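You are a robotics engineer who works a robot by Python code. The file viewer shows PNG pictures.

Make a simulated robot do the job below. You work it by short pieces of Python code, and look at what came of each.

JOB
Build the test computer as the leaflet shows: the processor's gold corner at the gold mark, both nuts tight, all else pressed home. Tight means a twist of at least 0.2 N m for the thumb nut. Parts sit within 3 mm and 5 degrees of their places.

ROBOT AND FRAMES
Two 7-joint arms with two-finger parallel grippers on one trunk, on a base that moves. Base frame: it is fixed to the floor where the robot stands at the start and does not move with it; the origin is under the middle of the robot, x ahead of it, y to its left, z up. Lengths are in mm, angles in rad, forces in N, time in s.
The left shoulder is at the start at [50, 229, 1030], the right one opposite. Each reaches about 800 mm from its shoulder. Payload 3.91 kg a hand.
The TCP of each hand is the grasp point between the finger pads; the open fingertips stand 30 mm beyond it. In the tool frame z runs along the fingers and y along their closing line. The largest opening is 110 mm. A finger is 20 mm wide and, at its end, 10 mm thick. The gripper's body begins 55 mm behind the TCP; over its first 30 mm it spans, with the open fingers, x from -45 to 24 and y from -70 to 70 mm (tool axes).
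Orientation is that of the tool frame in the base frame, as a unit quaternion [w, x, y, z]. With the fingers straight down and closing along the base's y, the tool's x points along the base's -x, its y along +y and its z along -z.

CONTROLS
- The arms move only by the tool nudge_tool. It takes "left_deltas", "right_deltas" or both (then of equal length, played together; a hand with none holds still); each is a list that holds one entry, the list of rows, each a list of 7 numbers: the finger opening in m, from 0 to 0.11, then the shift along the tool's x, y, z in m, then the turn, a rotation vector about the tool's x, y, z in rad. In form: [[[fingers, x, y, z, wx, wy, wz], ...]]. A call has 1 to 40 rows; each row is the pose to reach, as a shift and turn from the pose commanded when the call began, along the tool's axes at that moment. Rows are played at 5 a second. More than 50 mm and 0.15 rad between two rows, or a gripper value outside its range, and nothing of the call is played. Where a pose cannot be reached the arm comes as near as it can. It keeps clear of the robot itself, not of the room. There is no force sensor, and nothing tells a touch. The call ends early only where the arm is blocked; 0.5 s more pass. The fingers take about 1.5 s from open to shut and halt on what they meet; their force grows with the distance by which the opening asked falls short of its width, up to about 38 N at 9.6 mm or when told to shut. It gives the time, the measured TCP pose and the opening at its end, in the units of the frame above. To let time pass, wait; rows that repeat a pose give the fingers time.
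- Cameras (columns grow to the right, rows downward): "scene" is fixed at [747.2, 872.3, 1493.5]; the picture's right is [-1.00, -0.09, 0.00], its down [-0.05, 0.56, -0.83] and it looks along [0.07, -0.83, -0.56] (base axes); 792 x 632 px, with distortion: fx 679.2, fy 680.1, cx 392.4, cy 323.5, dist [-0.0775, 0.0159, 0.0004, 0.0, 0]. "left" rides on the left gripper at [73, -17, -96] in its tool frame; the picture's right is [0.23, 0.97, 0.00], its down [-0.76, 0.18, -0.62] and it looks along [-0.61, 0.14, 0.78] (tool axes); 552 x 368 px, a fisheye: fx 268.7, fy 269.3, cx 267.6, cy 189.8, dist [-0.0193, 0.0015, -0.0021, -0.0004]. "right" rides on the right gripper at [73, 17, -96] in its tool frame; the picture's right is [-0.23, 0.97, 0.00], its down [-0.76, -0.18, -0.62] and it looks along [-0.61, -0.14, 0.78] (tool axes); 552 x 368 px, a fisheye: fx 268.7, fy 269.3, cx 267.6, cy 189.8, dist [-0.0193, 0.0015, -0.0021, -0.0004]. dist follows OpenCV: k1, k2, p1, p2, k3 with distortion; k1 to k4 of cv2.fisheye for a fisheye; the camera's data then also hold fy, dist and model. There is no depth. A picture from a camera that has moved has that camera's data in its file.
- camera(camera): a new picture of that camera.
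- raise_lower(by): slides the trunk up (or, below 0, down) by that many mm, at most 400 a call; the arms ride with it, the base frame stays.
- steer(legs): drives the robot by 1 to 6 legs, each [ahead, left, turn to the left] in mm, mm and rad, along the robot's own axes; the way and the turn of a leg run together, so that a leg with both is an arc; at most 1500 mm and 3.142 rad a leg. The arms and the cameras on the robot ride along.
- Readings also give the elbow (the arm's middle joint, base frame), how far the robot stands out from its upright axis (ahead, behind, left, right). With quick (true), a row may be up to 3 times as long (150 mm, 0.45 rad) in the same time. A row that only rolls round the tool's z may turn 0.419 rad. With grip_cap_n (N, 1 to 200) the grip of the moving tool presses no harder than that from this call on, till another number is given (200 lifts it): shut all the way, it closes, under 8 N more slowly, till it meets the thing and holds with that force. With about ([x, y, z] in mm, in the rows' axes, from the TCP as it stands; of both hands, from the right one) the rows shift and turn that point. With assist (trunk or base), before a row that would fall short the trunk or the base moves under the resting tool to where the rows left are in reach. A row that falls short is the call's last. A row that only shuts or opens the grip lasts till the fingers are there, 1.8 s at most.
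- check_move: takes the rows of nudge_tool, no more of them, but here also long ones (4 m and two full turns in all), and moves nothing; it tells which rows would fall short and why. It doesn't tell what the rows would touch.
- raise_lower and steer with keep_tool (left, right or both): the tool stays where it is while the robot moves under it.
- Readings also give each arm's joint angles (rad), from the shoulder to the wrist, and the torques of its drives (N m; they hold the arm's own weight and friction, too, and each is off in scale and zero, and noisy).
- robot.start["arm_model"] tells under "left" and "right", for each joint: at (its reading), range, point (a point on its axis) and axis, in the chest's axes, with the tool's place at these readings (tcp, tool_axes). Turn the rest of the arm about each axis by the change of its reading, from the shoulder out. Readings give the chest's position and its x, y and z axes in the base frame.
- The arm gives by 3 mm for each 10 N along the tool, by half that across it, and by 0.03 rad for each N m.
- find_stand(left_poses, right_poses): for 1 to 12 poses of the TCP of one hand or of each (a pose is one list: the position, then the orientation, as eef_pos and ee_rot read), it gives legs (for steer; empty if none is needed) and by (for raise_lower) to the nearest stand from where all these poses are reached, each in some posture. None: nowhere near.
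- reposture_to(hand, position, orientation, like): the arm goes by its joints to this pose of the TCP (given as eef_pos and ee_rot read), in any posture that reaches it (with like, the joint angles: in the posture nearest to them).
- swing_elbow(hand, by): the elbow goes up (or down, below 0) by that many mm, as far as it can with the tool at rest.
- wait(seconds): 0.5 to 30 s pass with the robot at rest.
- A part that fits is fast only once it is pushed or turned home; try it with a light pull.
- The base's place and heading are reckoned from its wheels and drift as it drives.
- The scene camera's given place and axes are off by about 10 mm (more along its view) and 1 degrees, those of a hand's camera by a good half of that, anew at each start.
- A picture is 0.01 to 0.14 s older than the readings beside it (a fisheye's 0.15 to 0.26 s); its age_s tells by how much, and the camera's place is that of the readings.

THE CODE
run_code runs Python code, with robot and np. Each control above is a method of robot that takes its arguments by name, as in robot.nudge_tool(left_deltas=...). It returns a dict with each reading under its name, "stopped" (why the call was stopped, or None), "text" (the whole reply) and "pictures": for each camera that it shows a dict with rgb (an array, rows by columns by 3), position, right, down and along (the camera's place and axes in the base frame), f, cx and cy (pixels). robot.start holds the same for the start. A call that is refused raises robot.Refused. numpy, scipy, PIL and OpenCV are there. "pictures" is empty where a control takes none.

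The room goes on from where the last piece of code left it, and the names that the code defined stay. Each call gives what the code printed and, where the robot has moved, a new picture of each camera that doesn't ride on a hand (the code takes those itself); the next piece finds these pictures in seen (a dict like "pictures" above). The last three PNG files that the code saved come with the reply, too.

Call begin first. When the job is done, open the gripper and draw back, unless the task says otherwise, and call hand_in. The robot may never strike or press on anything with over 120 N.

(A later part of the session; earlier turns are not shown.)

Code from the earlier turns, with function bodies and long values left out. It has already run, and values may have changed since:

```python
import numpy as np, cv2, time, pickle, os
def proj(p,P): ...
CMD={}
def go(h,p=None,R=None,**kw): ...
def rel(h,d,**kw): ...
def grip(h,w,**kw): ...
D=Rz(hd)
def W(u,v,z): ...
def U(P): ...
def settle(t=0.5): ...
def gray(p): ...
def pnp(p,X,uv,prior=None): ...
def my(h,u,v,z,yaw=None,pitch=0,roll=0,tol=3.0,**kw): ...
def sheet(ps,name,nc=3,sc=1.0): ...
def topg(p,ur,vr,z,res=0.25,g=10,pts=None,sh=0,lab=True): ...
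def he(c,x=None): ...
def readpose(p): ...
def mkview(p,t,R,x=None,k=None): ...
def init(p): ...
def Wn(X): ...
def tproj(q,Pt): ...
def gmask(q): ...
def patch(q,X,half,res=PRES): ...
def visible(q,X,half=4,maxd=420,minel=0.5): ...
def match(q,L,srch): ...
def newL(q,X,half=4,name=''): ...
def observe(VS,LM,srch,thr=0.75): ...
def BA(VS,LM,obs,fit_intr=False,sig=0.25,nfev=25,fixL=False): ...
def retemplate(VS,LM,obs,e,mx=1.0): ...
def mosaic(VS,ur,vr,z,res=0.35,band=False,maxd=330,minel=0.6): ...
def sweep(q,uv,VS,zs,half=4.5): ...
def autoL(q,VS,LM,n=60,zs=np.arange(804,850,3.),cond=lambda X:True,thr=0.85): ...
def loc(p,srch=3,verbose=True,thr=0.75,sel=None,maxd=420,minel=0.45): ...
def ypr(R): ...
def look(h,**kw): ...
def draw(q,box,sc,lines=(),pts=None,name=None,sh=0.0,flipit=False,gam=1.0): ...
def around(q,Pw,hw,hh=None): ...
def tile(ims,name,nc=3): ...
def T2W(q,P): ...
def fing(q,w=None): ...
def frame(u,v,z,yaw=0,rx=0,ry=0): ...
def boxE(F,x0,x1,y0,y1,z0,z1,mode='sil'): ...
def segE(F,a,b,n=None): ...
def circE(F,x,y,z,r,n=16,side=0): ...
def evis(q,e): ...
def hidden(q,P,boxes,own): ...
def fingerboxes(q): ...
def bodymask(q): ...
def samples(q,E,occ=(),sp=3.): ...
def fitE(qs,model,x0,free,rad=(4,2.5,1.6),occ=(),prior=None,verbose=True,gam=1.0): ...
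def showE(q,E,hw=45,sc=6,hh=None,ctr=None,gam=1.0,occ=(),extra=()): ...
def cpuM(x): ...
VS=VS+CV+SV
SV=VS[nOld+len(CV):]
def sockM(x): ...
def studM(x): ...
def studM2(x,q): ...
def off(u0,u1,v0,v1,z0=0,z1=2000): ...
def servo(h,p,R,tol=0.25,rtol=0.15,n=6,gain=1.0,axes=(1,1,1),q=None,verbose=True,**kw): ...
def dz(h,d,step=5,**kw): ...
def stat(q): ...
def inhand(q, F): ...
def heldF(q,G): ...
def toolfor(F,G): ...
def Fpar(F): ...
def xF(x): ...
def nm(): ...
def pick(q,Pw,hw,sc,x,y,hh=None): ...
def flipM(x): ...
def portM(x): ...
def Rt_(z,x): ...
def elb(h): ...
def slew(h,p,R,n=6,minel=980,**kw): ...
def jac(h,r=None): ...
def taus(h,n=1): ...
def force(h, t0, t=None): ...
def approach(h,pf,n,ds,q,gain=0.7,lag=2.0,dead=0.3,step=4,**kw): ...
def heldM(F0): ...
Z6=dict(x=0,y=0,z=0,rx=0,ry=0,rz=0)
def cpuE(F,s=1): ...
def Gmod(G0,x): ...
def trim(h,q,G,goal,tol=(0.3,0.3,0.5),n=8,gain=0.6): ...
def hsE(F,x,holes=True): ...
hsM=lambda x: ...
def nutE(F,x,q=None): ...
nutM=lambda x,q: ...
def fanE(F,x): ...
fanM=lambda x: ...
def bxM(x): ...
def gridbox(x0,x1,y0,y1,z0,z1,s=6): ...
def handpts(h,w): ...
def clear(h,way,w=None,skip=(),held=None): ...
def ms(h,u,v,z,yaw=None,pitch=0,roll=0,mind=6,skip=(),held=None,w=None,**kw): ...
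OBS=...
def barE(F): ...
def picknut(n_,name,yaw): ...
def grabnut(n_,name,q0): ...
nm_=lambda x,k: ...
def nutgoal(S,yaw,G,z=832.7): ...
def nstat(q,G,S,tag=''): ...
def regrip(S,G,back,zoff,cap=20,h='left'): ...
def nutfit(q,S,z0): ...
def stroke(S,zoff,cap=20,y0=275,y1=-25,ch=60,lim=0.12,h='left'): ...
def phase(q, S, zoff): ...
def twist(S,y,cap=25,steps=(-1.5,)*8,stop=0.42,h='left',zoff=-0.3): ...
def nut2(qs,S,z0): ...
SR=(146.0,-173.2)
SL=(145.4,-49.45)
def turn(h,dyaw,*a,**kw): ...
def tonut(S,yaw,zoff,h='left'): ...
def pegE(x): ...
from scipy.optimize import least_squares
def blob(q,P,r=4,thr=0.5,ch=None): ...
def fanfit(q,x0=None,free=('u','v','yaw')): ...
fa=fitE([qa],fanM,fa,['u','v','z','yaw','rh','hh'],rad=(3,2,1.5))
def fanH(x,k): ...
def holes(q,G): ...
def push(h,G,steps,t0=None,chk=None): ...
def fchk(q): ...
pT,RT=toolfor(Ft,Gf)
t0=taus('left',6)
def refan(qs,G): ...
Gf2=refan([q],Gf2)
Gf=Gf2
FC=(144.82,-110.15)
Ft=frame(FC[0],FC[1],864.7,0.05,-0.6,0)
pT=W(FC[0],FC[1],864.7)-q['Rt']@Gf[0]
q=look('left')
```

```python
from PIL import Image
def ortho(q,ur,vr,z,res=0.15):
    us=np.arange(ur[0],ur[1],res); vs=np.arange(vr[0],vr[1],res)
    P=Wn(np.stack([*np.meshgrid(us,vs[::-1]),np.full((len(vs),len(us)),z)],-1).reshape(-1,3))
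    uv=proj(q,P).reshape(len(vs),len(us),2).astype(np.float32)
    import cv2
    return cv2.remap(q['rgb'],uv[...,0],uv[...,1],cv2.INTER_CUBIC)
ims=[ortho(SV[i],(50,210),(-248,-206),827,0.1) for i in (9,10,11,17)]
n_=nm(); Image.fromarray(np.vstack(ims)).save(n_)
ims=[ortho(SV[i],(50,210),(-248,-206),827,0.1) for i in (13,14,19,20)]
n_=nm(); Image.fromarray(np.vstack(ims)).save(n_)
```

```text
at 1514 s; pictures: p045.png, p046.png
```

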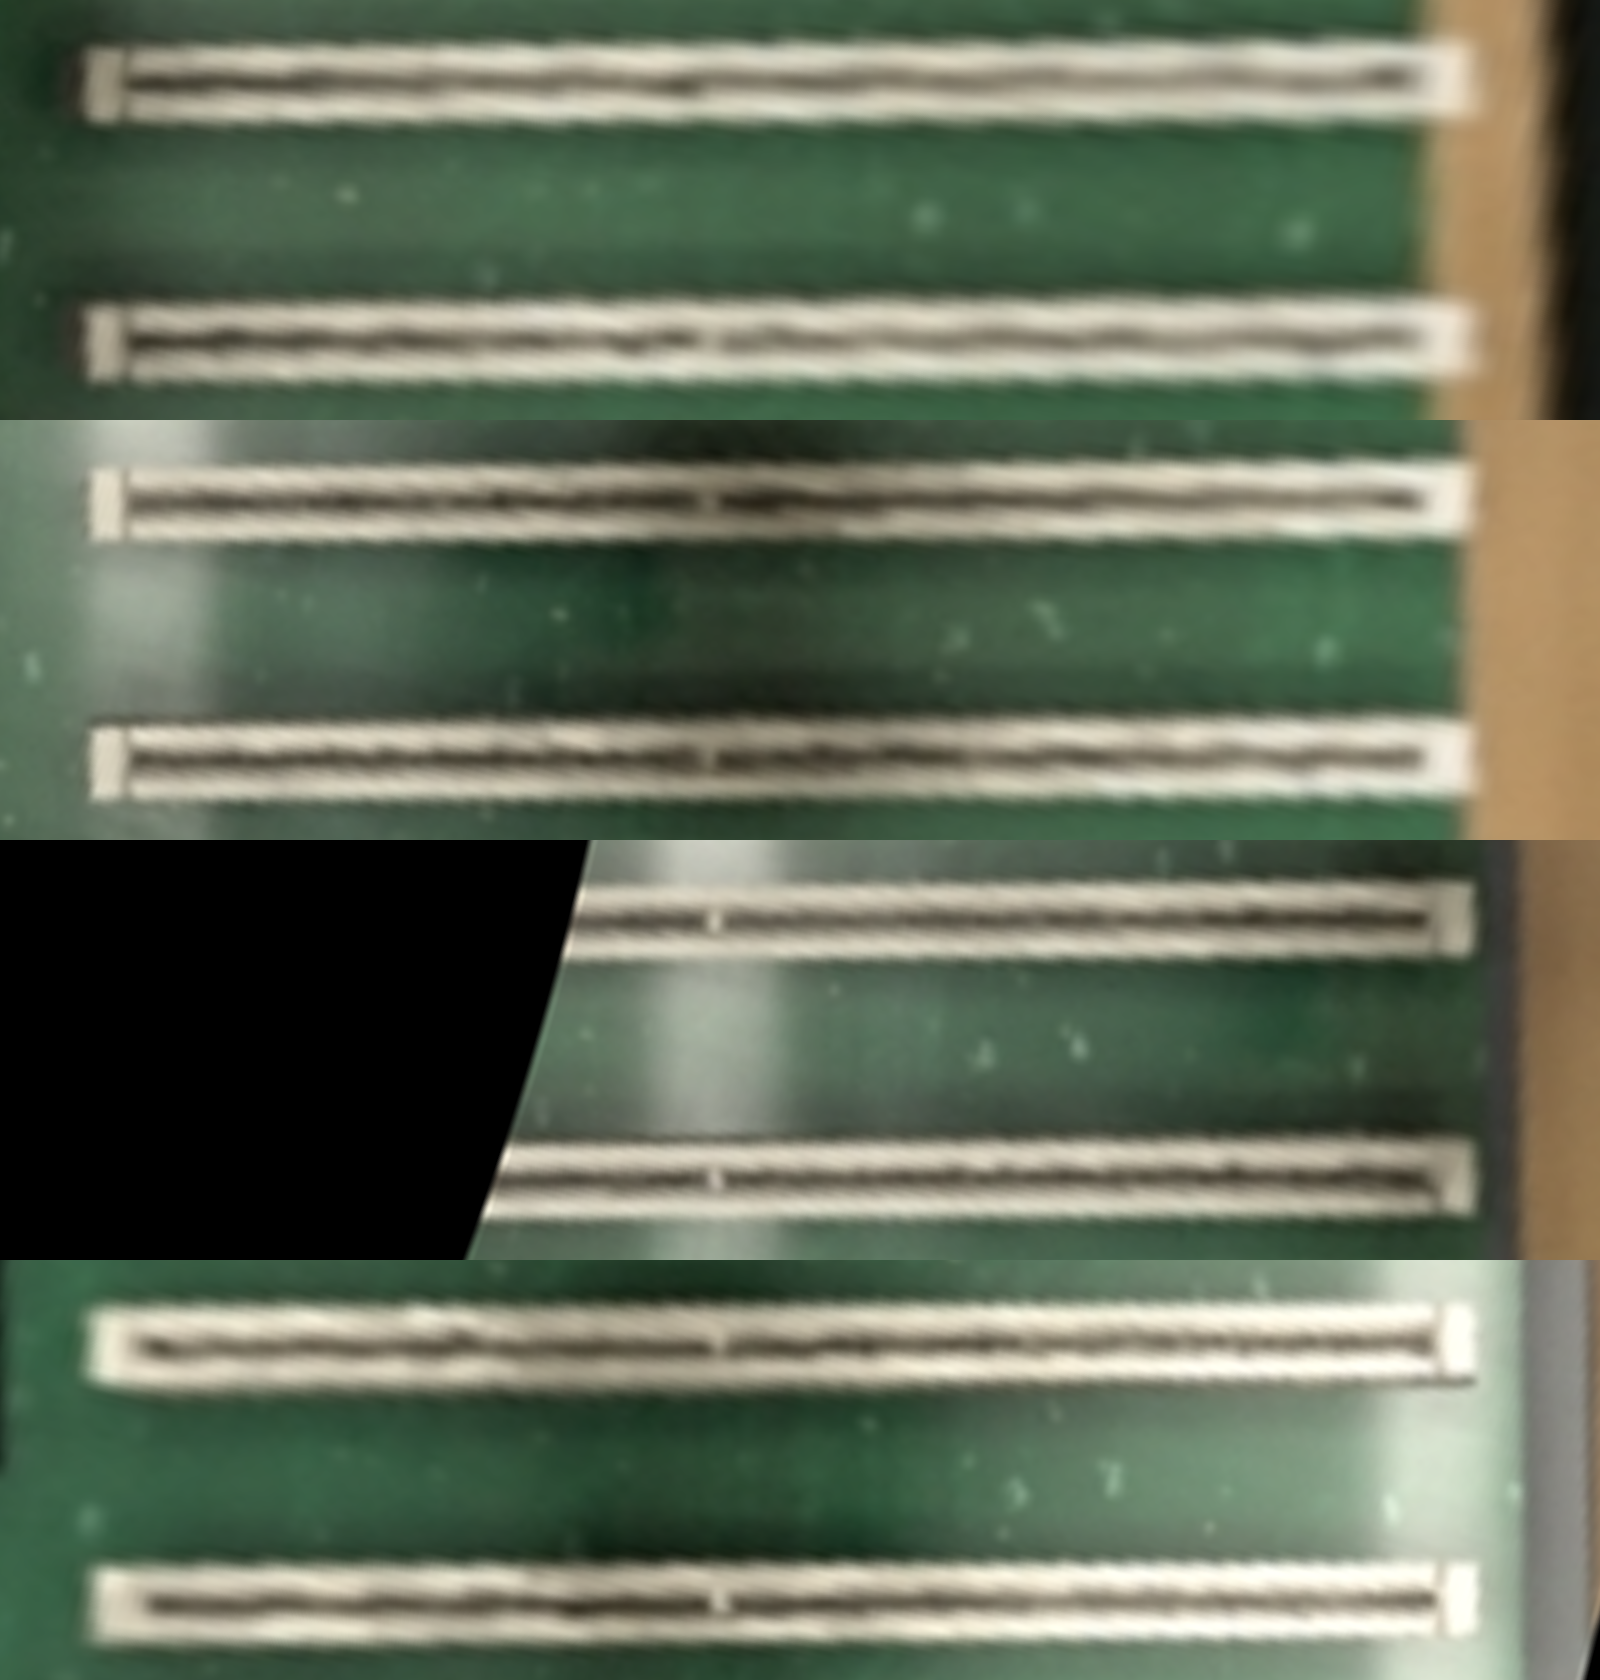

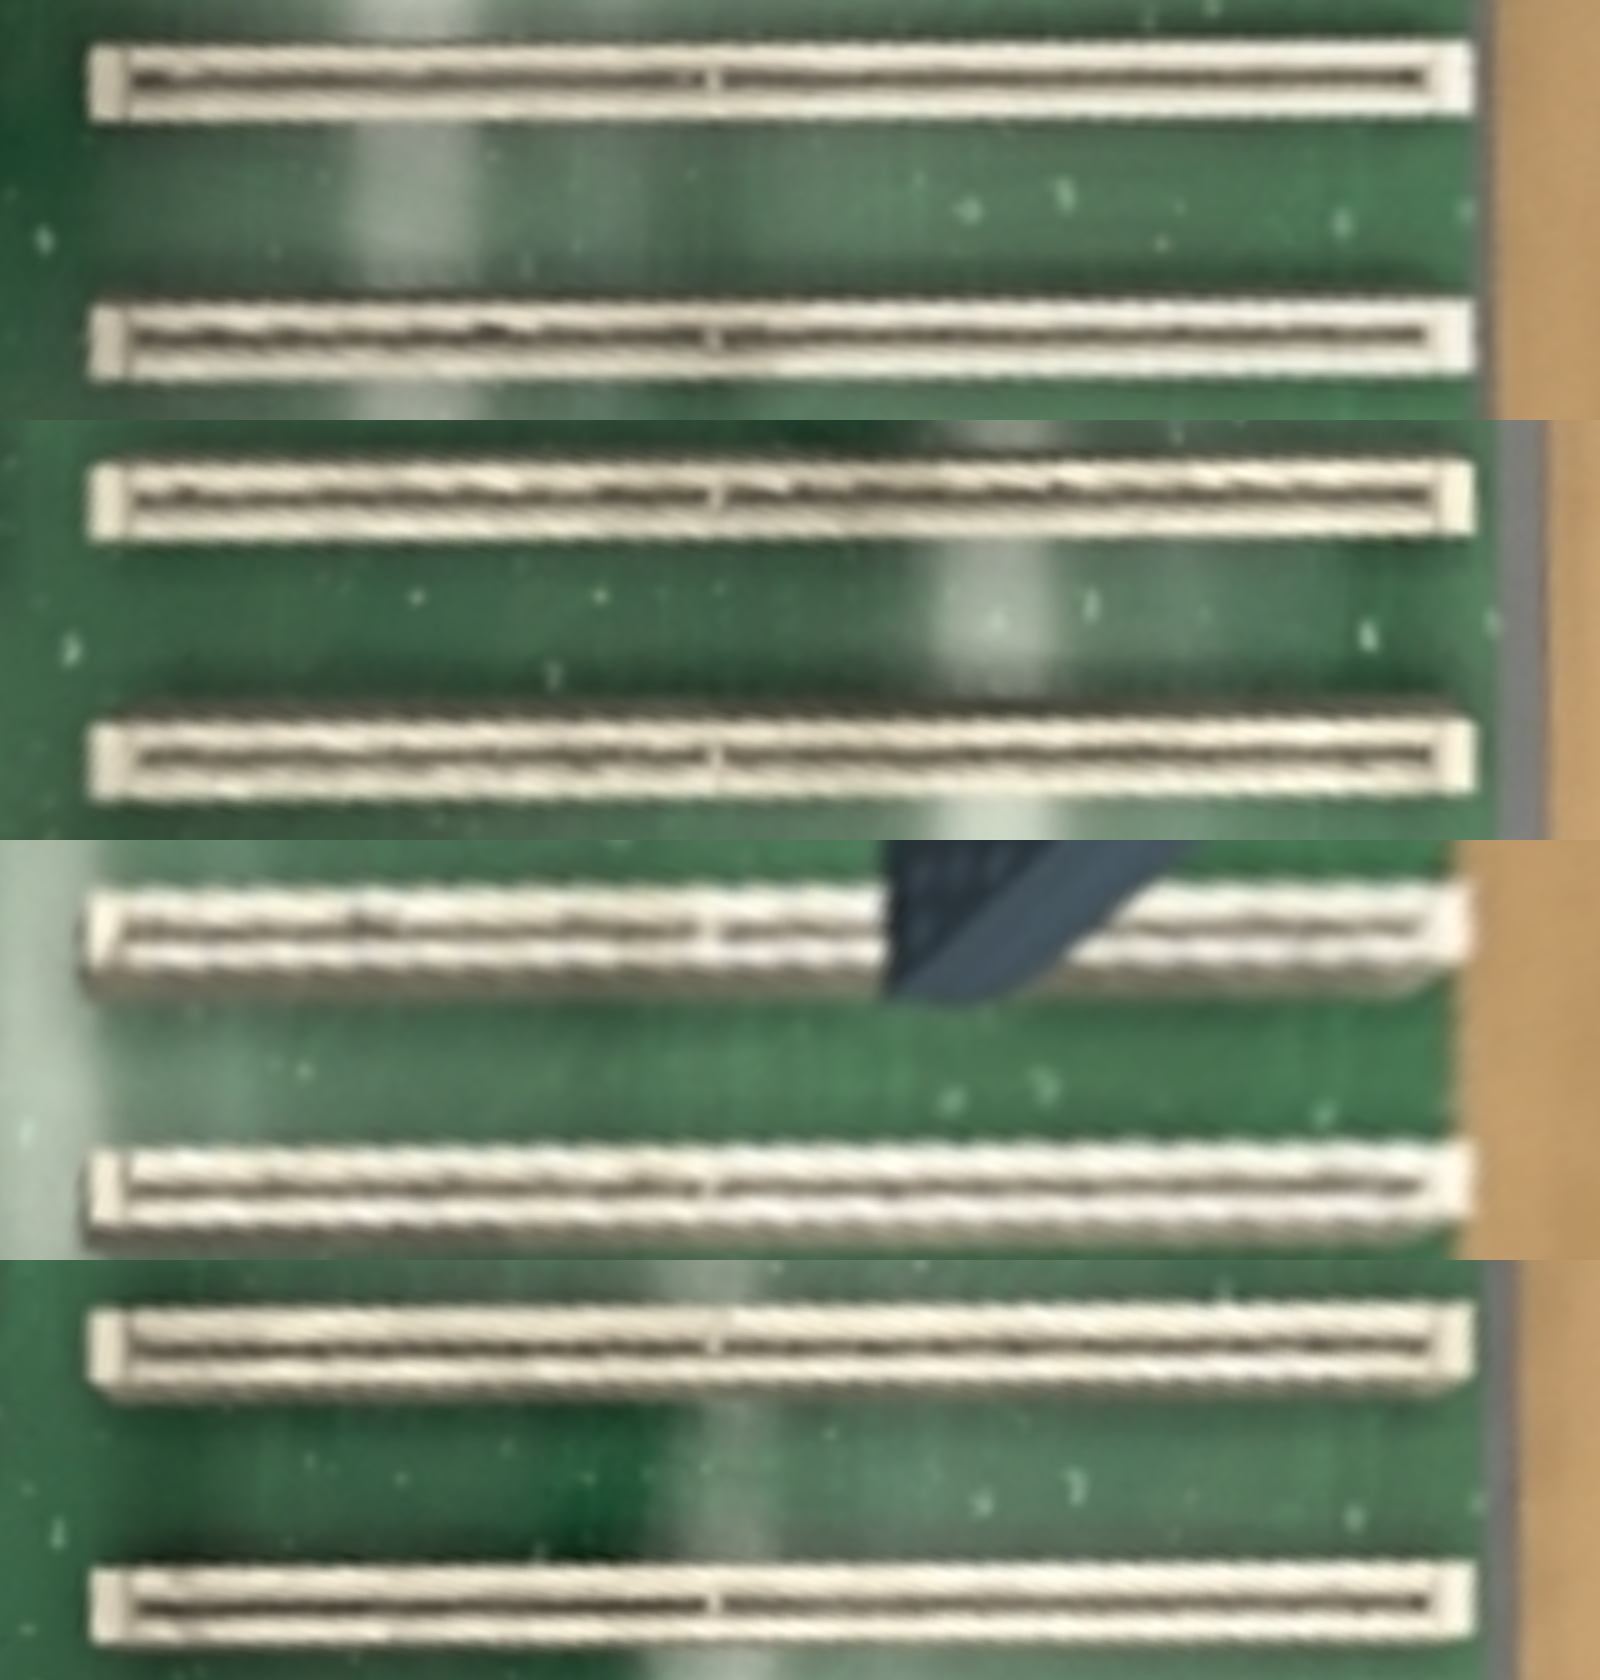

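```python
def rectE(F,a,b,z):
    return segE(F,(-a,-b,z),(a,-b,z))+segE(F,(-a,b,z),(a,b,z))+segE(F,(-a,-b,z),(-a,b,z),5)+segE(F,(a,-b,z),(a,b,z),5)
def slotM(x): return rectE(frame(x['u'],x['v'],0,x['yaw']),x['L'],x['t'],x['z'])
SLOT={}
for nme,v in (('r1',-214.1),('r2',-239.9)):
    SLOT[nme]=fitE([SV[i] for i in (9,10,11,12,13,14,17,18,19,20)],slotM,dict(u=128.2,v=v,yaw=0.25,L=69.1,t=3.8,z=827),['u','v','yaw','L','t','z'],rad=(2.0,1.5))
def orthoT(q,ur,vr,z,res): return np.rot90(ortho(q,ur,vr,z,res),1)
ims=[orthoT(SV[i],(66,86),(-160,-45),831,0.08) for i in (4,7,8,15,16,21)]
n_=nm(); Image.fromarray(np.vstack(ims)).save(n_)
ims=[orthoT(SV[i],(20,40),(-100,-45),831,0.08) for i in (6,7,8,15,16,21)]
n_=nm(); Image.fromarray(np.vstack([np.hstack(ims[:2]),np.hstack(ims[2:4]),np.hstack(ims[4:])])).save(n_)
ims=[ortho(SV[i],(12,112),(-294,-256),843,0.12) for i in (9,10,12,13,14,17,18,19)]
n_=nm(); Image.fromarray((255*(np.vstack([np.hstack(ims[i:i+2]) for i in (0,2,4,6)])/255.)**0.55).astype(np.uint8)).save(n_)
```

```text
Traceback (most recent call last):
  File "code112", line 6, in <module>
    SLOT[nme]=fitE([SV[i] for i in (9,10,11,12,13,14,17,18,19,20)],slotM,dict(u=128.2,v=v,yaw=0.25,L=69.1,t=3.8,z=827),['u','v','yaw','L','t','z'],rad=(2.0,1.5))
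              ~~~~^^^^^^^^^^^^^^^^^^^^^^^^^^^^^^^^^^^^^^^^^^^^^^^^^^^^^^^^^^^^^^^^^^^^^^^^^^^^^^^^^^^^^^^^^^^^^^^^^^^^^^^^^^^^^^^^^^^^^^^^^^^^^^^^^^^^^^^^^^^^^^^
  File "code112", line 3, in slotM
    def slotM(x): return rectE(frame(x['u'],x['v'],0,x['yaw']),x['L'],x['t'],x['z'])
                         ~~~~~^^^^^^^^^^^^^^^^^^^^^^^^^^^^^^^^^^^^^^^^^^^^^^^^^^^^^^
  File "code112", line 2, in rectE
    return segE(F,(-a,-b,z),(a,-b,z))+segE(F,(-a,b,z),(a,b,z))+segE(F,(-a,-b,z),(-a,b,z),5)+segE(F,(a,-b,z),(a,b,z),5)
                                                               ~~~~^^^^^^^^^^^^^^^^^^^^^^^^
ValueError: matmul: Input operand 1 does not have enough dimensions (has 0, gufunc core with signature (n?,k),(k,m?)->(n?,m?) requires 1)
at 1514 s; pictures: none, as the robot has not moved
```

```python
def rectE(F,a,b,z):
    return segE(F,(-a,-b,z),(a,-b,z))+segE(F,(-a,b,z),(a,b,z))+segE(F,(-a,-b,z),(-a,b,z))+segE(F,(a,-b,z),(a,b,z))
print(rectE(frame(0,0,0),1,1,0)[0]); print(boxE(frame(0,0,0),0,1,0,1,0,1)[0])
for nme,v in (('r1',-214.1),('r2',-239.9)):
    SLOT[nme]=fitE([SV[i] for i in (9,10,11,12,13,14,17,18,19,20)],slotM,dict(u=128.2,v=v,yaw=0.25,L=69.1,t=3.8,z=827),['u','v','yaw','L','t','z'],rad=(2.0,1.5))
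def orthoT(q,ur,vr,z,res): return np.rot90(ortho(q,ur,vr,z,res),1)
ims=[orthoT(SV[i],(66,86),(-160,-45),831,0.08) for i in (4,7,8,15,16,21)]
n_=nm(); Image.fromarray(np.vstack(ims)).save(n_)
ims=[orthoT(SV[i],(20,40),(-100,-45),831,0.08) for i in (6,7,8,15,16,21)]
n_=nm(); Image.fromarray(np.vstack([np.hstack(ims[:2]),np.hstack(ims[2:4]),np.hstack(ims[4:])])).save(n_)
ims=[ortho(SV[i],(12,112),(-294,-256),843,0.12) for i in (9,10,12,13,14,17,18,19)]
n_=nm(); Image.fromarray((255*(np.vstack([np.hstack(ims[i:i+2]) for i in (0,2,4,6)])/255.)**0.55).astype(np.uint8)).save(n_)
```

```text
{'a': array([ 593.72, -212.59,    0.  ]), 'b': array([ 595.59, -213.28,    0.  ]), 'n': None, 'mode': 'all', 'box': None}
{'a': array([ 595., -212.,    0.]), 'b': array([ 595.94, -212.34,    0.  ]), 'n': (array([-0.34, -0.94, -0.  ]), array([-0., -0., -1.])), 'mode': 'sil', 'box': (array([ 595., -212.,    0.]), array([[ 0.94,  0.34,  0.  ],
       [-0.34,  0.94,  0.  ],
       [ 0.  ,  0.  ,  1.  ]]), [(0, 1), (0, 1), (0, 1)])}
fit n 1054 med 0.08 u=128.19(0.10) v=-214.26(0.02) yaw=0.25(0.02) L=69.34(0.10) t=3.71(0.02) z=826.42(0.06)
fit n 1084 med 0.09 u=128.31(0.10) v=-240.22(0.02) yaw=0.25(0.02) L=69.33(0.10) t=3.74(0.02) z=826.36(0.06)
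at 1514 s; pictures: p047.png, p048.png, p049.png
```

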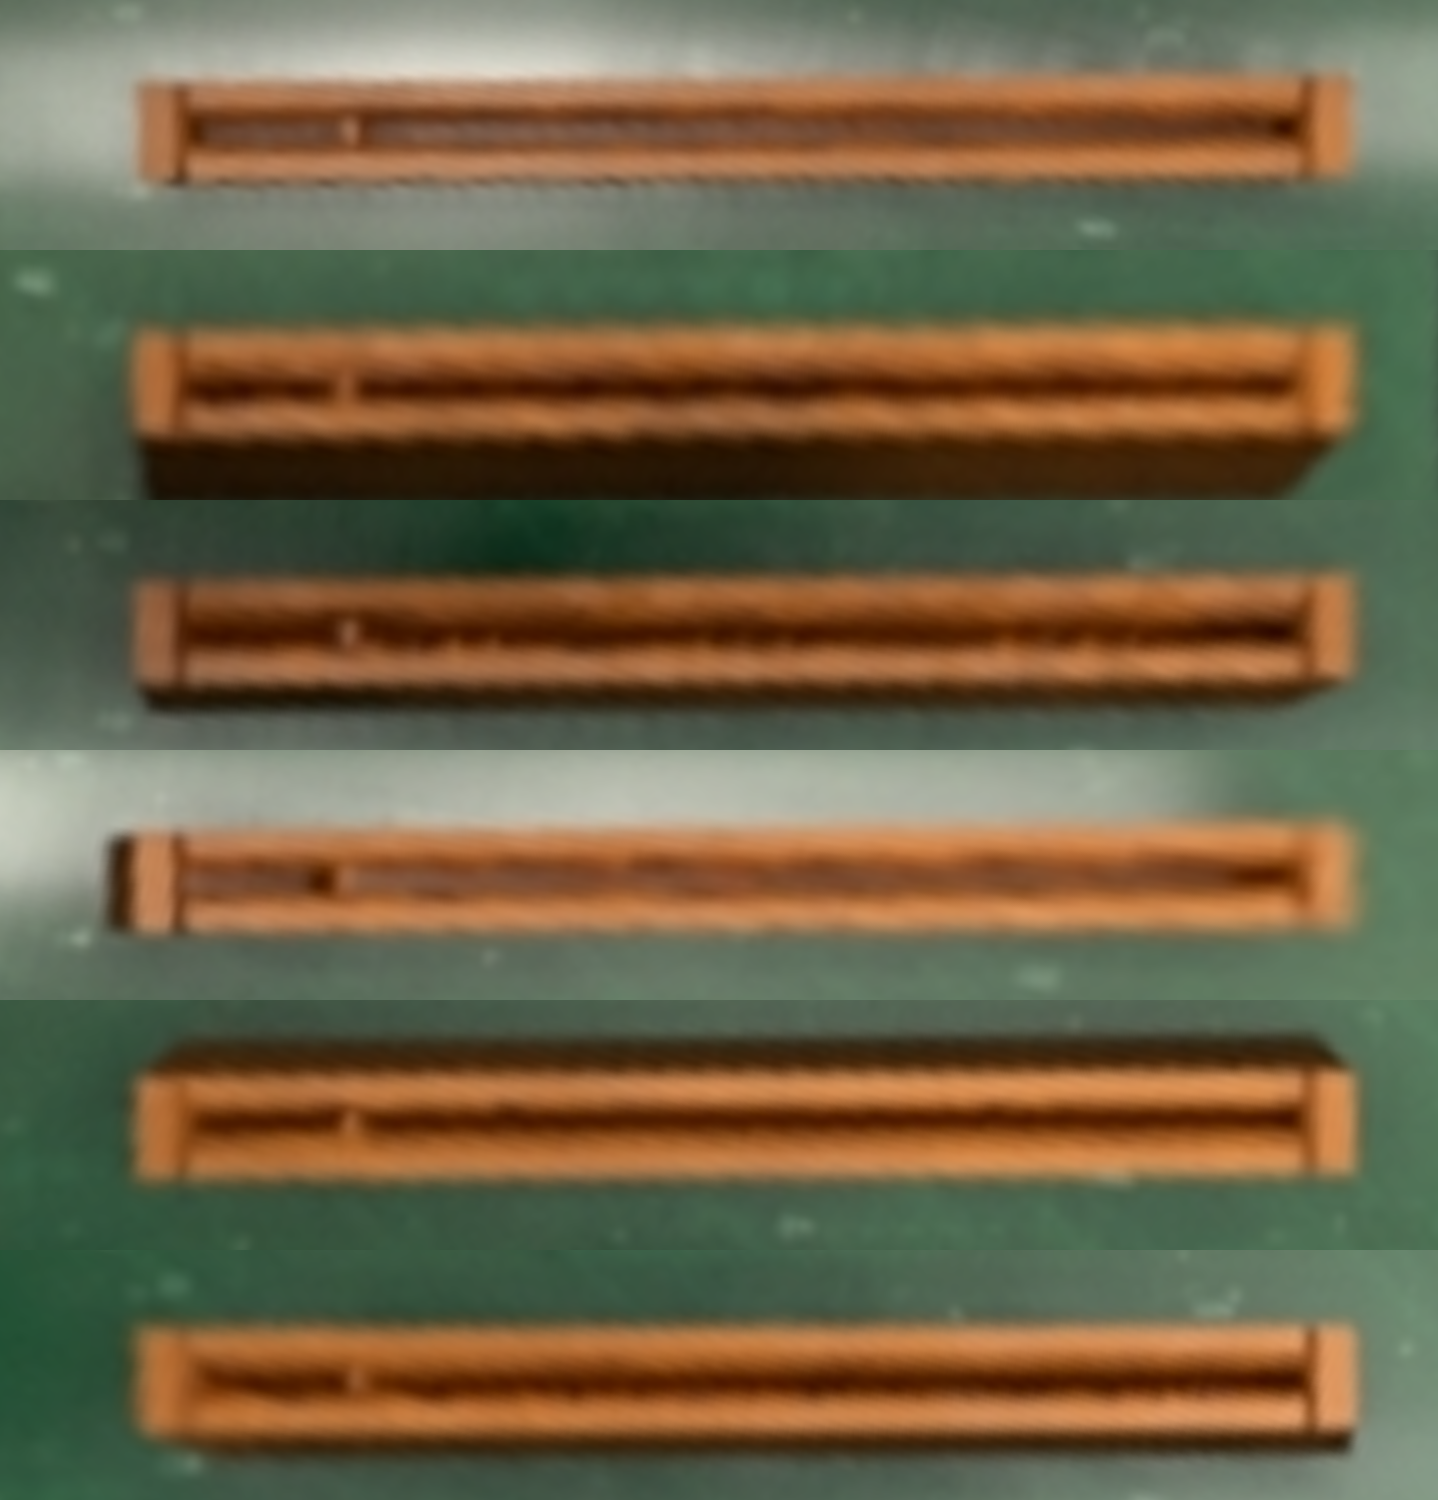

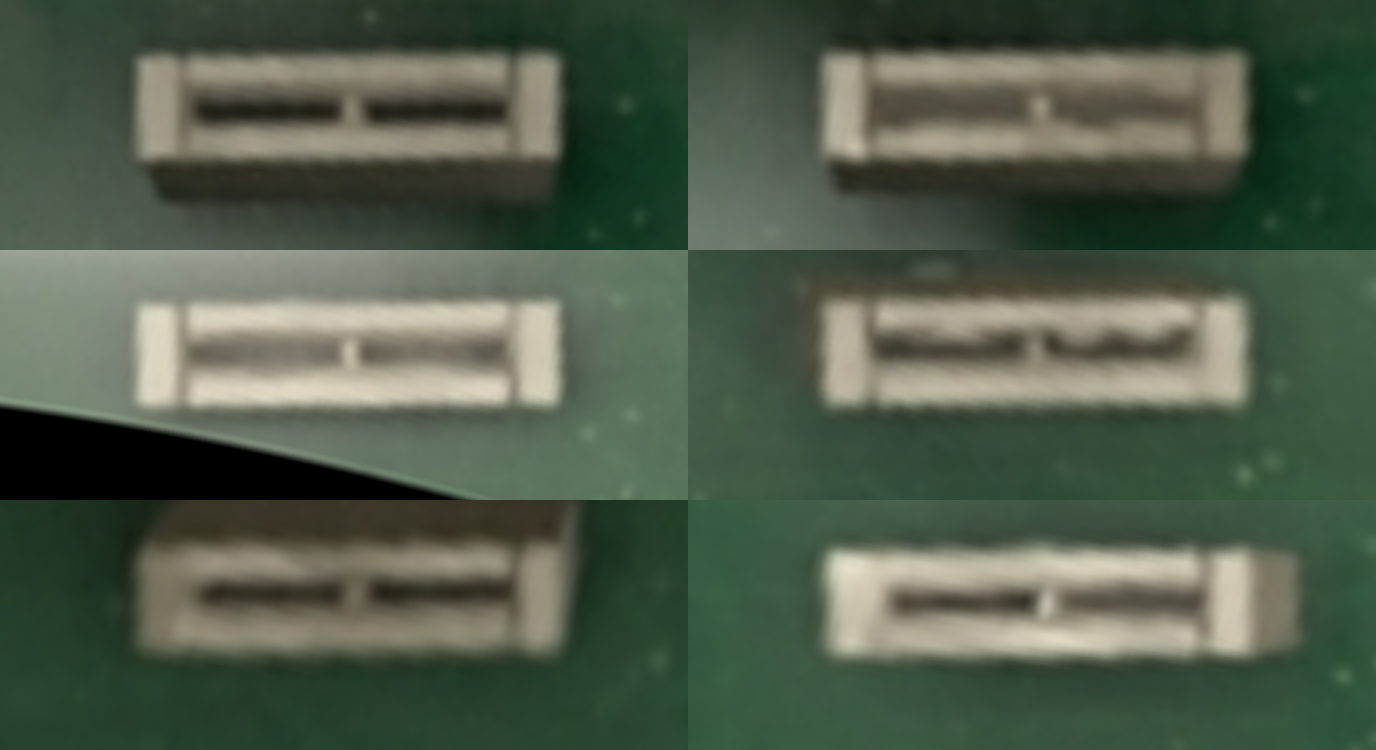

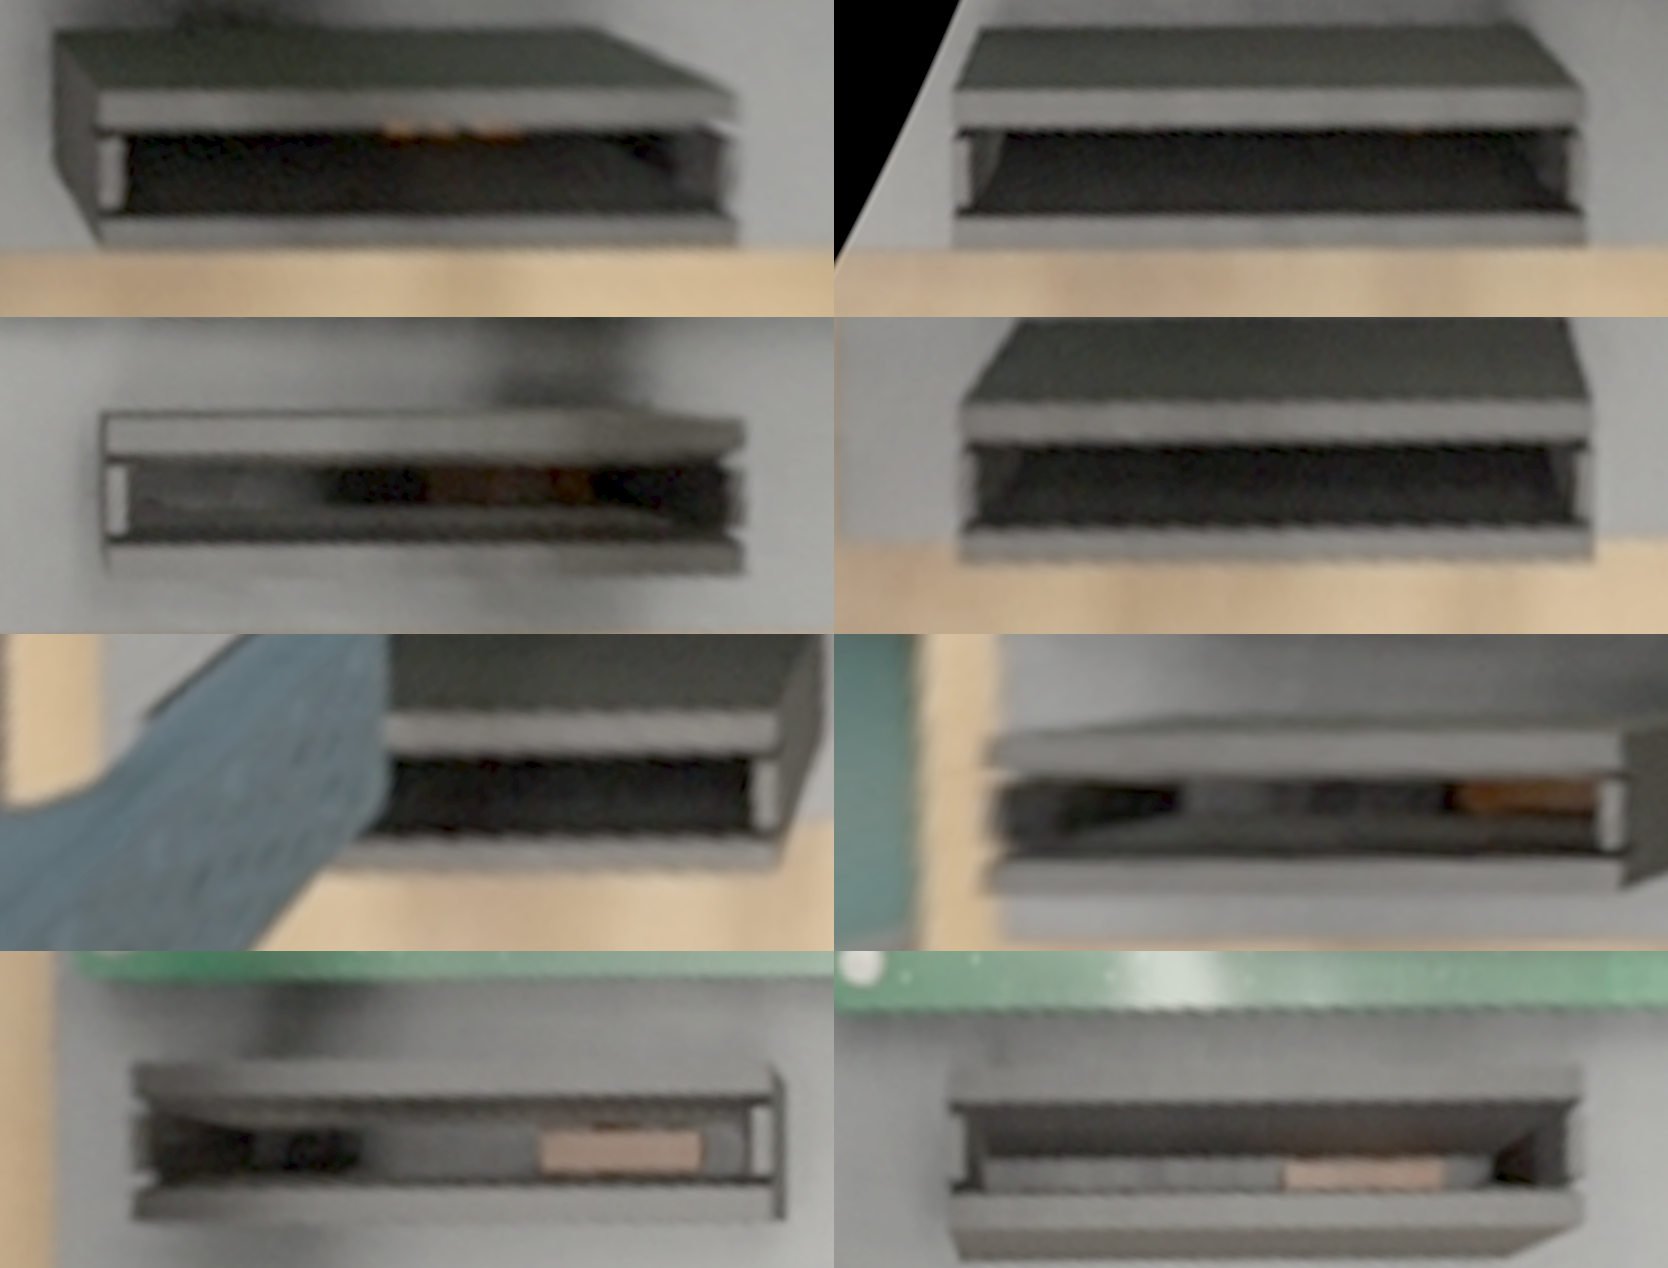

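```python
ids=(4,6,7,8,15,16,21)
SLOT['gpu']=fitE([SV[i] for i in ids],slotM,dict(u=75.6,v=-104.6,yaw=90.25,L=48.8,t=4.1,z=830.6),['u','v','yaw','L','t','z'],rad=(2.0,1.5))
SLOT['nic']=fitE([SV[i] for i in ids],slotM,dict(u=31.6,v=-73,yaw=90.25,L=17,t=4.2,z=830.6),['u','v','yaw','L','t','z'],rad=(2.0,1.5))
def dockM(x):
    F=frame(x['u'],x['v'],0,x['yaw']); a=x['L']; E=boxE(F,-a,a,-x['t'],x['t'],812,x['z'])
    for s in (-1,1): E+=segE(F,(-a+3,s*x['ti'],x['z']+0.01),(a-3,s*x['ti'],x['z']+0.01))
    for e in E[:12]:
        if max(e['a'][2],e['b'][2])<813: e['skip']=True
    return E
dq=[SV[i] for i in (9,10,12,13,14,17,18,19)]
SLOT['dock']=fitE(dq,dockM,dict(u=64.5,v=-276.5,yaw=0.25,L=39,t=9.6,ti=5.3,z=839.5),['u','v','yaw','L','t','ti','z'],rad=(4,2.5,1.5),gam=0.6)
tile([showE(k,dockM(SLOT['dock']),hw=90,sc=3,gam=0.6) for k in dq],nm(),3)
# views of the cards
grip('left',110)
MV=[]
for (u,v,z,yaw) in [(110,150,975,90),(60,294,935,0),(20,294,900,0),(-30,294,900,0),(40,294,900,90),(40,250,900,90),(40,330,900,270)]:
    try:
        ms('left',u,v,z,yaw,step=25); MV.append(look('left'))
    except Exception as e: print('skip',u,v,z,yaw,e)
tile([Image.fromarray(k['rgb'][::-1,::-1]) for k in MV],nm(),3)
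```

```text
fit n 702 med 0.12 u=75.75(0.02) v=-104.65(0.08) yaw=90.26(0.04) L=48.85(0.08) t=4.13(0.02) z=830.43(0.06)
fit n 232 med 0.07 u=31.66(0.03) v=-72.87(0.07) yaw=90.31(0.19) L=16.94(0.07) t=4.15(0.03) z=830.43(0.10)
fit n 771 med 0.15 u=64.57(0.12) v=-278.47(0.03) yaw=0.19(0.06) L=39.03(0.12) t=5.50(0.04) ti=5.49(0.03) z=838.74(0.09)
loc left 605 n 9 e 0.20 uvz [110.26 151.72 974.82] ypr [90.09  0.04 -0.04] vs read [0.66 0.33 0.35]
loc left 606 n 4 e 0.17 uvz [ 59.9  294.56 935.34] ypr [ 0.48 -0.16 -0.2 ] vs read [ 0.76 -0.32 -0.57]
loc left 607 n 3 e 9.00 uvz [ 19.93 293.34 900.97] ypr [ 0.04 -0.02 -0.12] vs read [0. 0. 0.]
loc left 608 n 4 e 0.33 uvz [-29.29 293.55 899.65] ypr [ 0.02 -0.07 -0.1 ] vs read [ 0.53 -0.72 -0.39]
loc left 609 n 3 e 9.00 uvz [ 39.44 294.19 900.08] ypr [89.88 -0.14  0.11] vs read [0. 0. 0.]
skip 40 250 900 90 too close [(('finger', 'ssd'), -2.0), (('finger', 'nic'), 11.2), (('finger', 'ram2'), 39.6)]
loc left 610 n 3 e 9.00 uvz [ 41.3  331.3  901.82] ypr [-89.94  -0.35  -0.05] vs read [0. 0. 0.]
at 1537 s; pictures: scene, p050.png, p051.png
```

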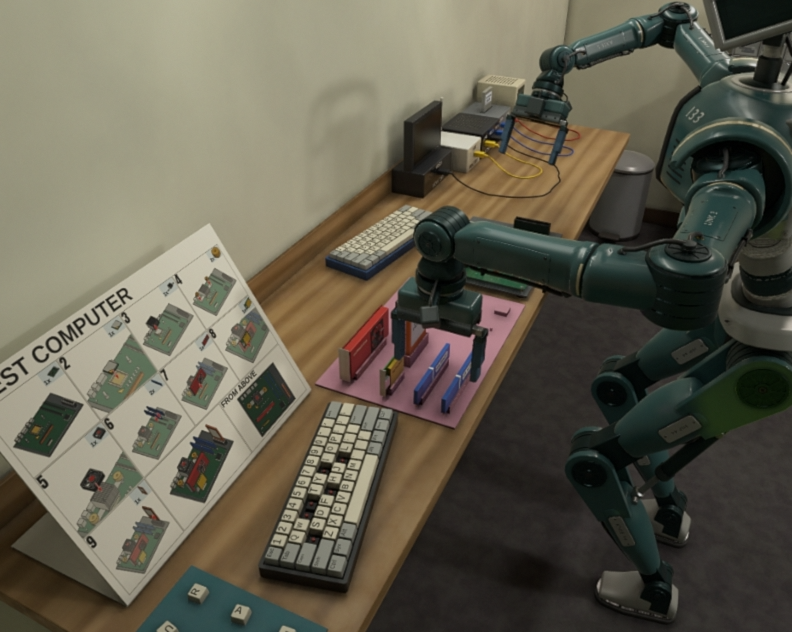

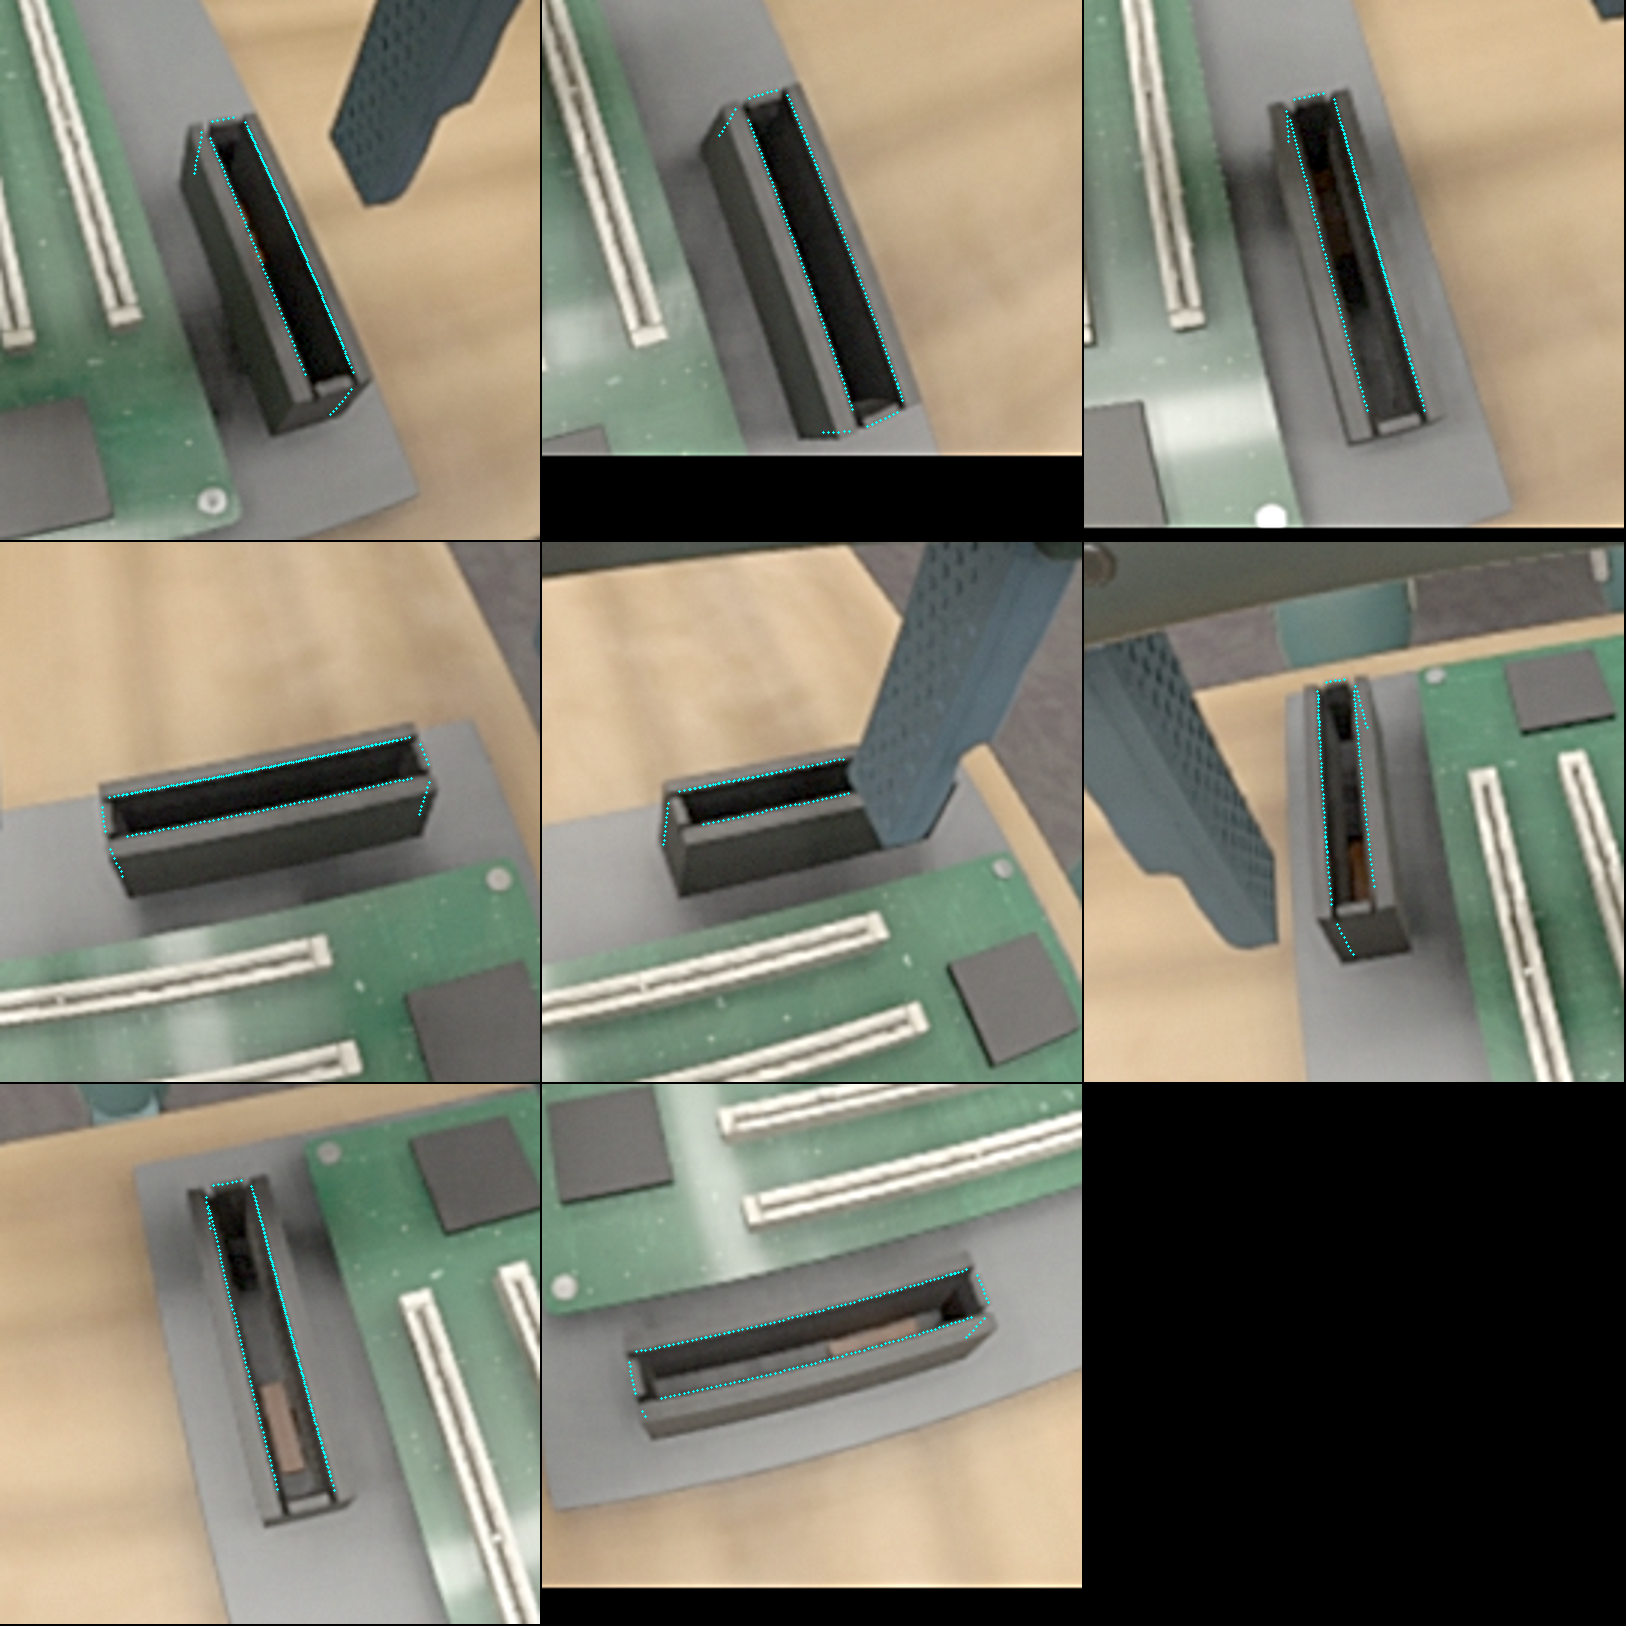

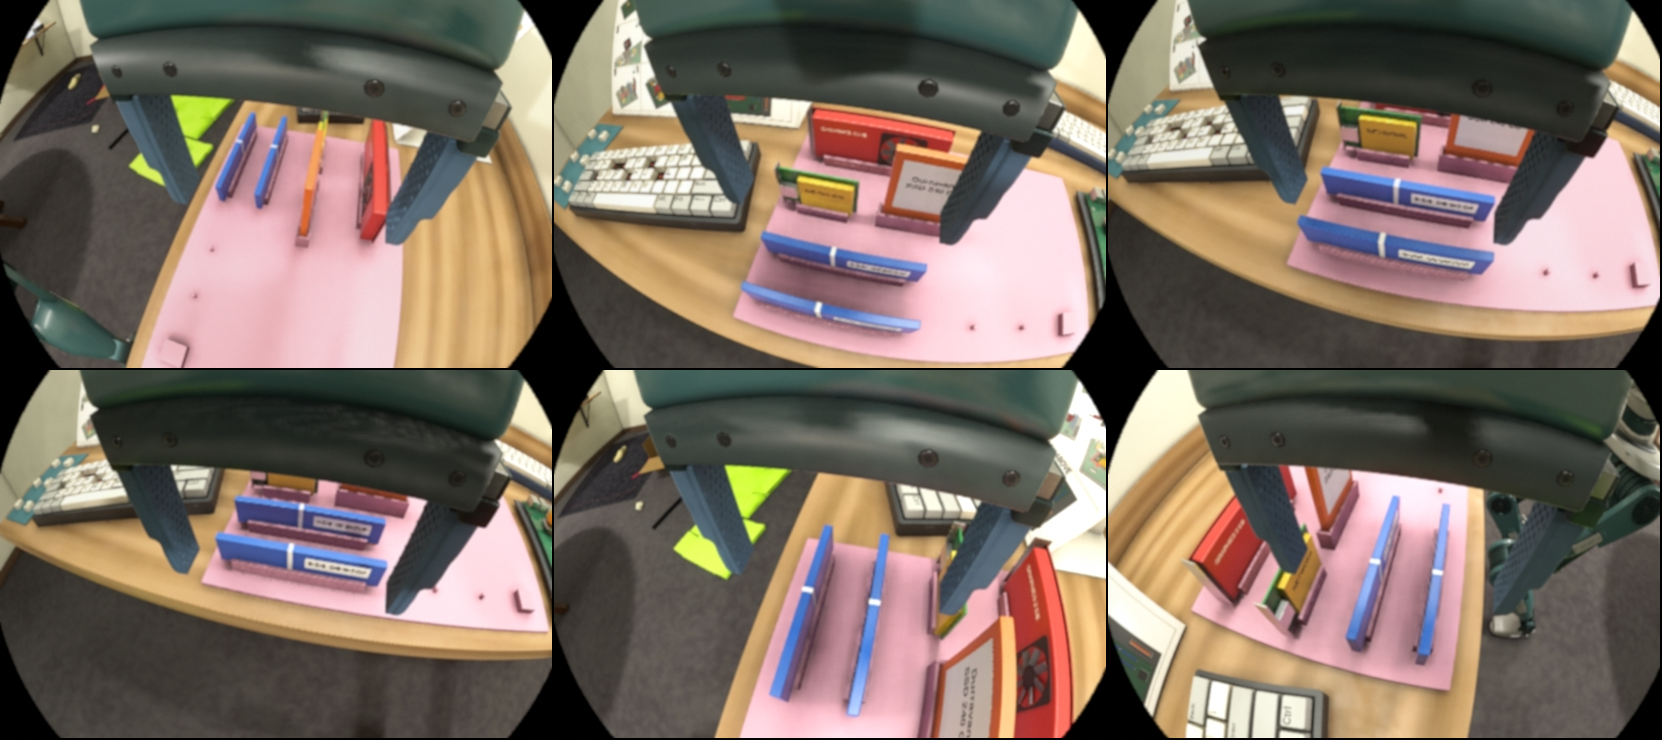

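```python
def ramE(F,x,mark=True):
    E=boxE(F,-x['L'],x['L'],-x['t'],x['t'],-x['h'],0)
    if mark:
        for s in (-1,1): E+=segE(F,(x['m']+s*x['mw'],-x['t']*0.8,0.02),(x['m']+s*x['mw'],x['t']*0.8,0.02))
    return E
ramM=lambda x: ramE(xF(x),x)
RAM={}
qs=MV[1:]
for nme,u in (('ram1',18.5),('ram2',62.5)):
    x=dict(u=u,v=294,z=838,yaw=-90,L=66.5,t=2.8,h=22,m=-6.8,mw=2,rx=0,ry=0)
    x=fitE(qs,lambda x: ramE(xF(x),x,False),x,['u','v','z','yaw'],rad=(6,4,3))
    x=fitE(qs,ramM,x,['u','v','z','yaw','L','t','h','m','mw','rx'],rad=(3,2,1.5))
    RAM[nme]=x
tile([showE(k,ramM(RAM['ram1'])+ramM(RAM['ram2']),hw=120,sc=2.5) for k in qs],nm(),3)
```

```text
fit n 584 med 0.52 u=16.60(0.05) v=293.24(0.23) z=840.76(0.11) yaw=-89.61(0.06)
fit n 556 med 0.31 u=16.44(0.07) v=293.17(0.16) z=840.53(0.18) yaw=-89.69(0.05) L=65.99(0.16) t=3.08(0.07) h=24.95(0.35) m=-6.89(0.37) mw=2.12(0.32) rx=1.13(0.23)
fit n 555 med 0.90 u=61.44(0.07) v=293.67(0.19) z=840.74(0.13) yaw=-89.65(0.08)
fit n 550 med 0.28 u=61.38(0.34) v=293.32(0.15) z=840.67(0.18) yaw=-89.71(0.06) L=65.72(0.19) t=3.24(0.33) h=22.71(0.27) m=-6.98(0.36) mw=2.13(0.33) rx=-0.72(1.69)
at 1537 s; pictures: p052.png
```

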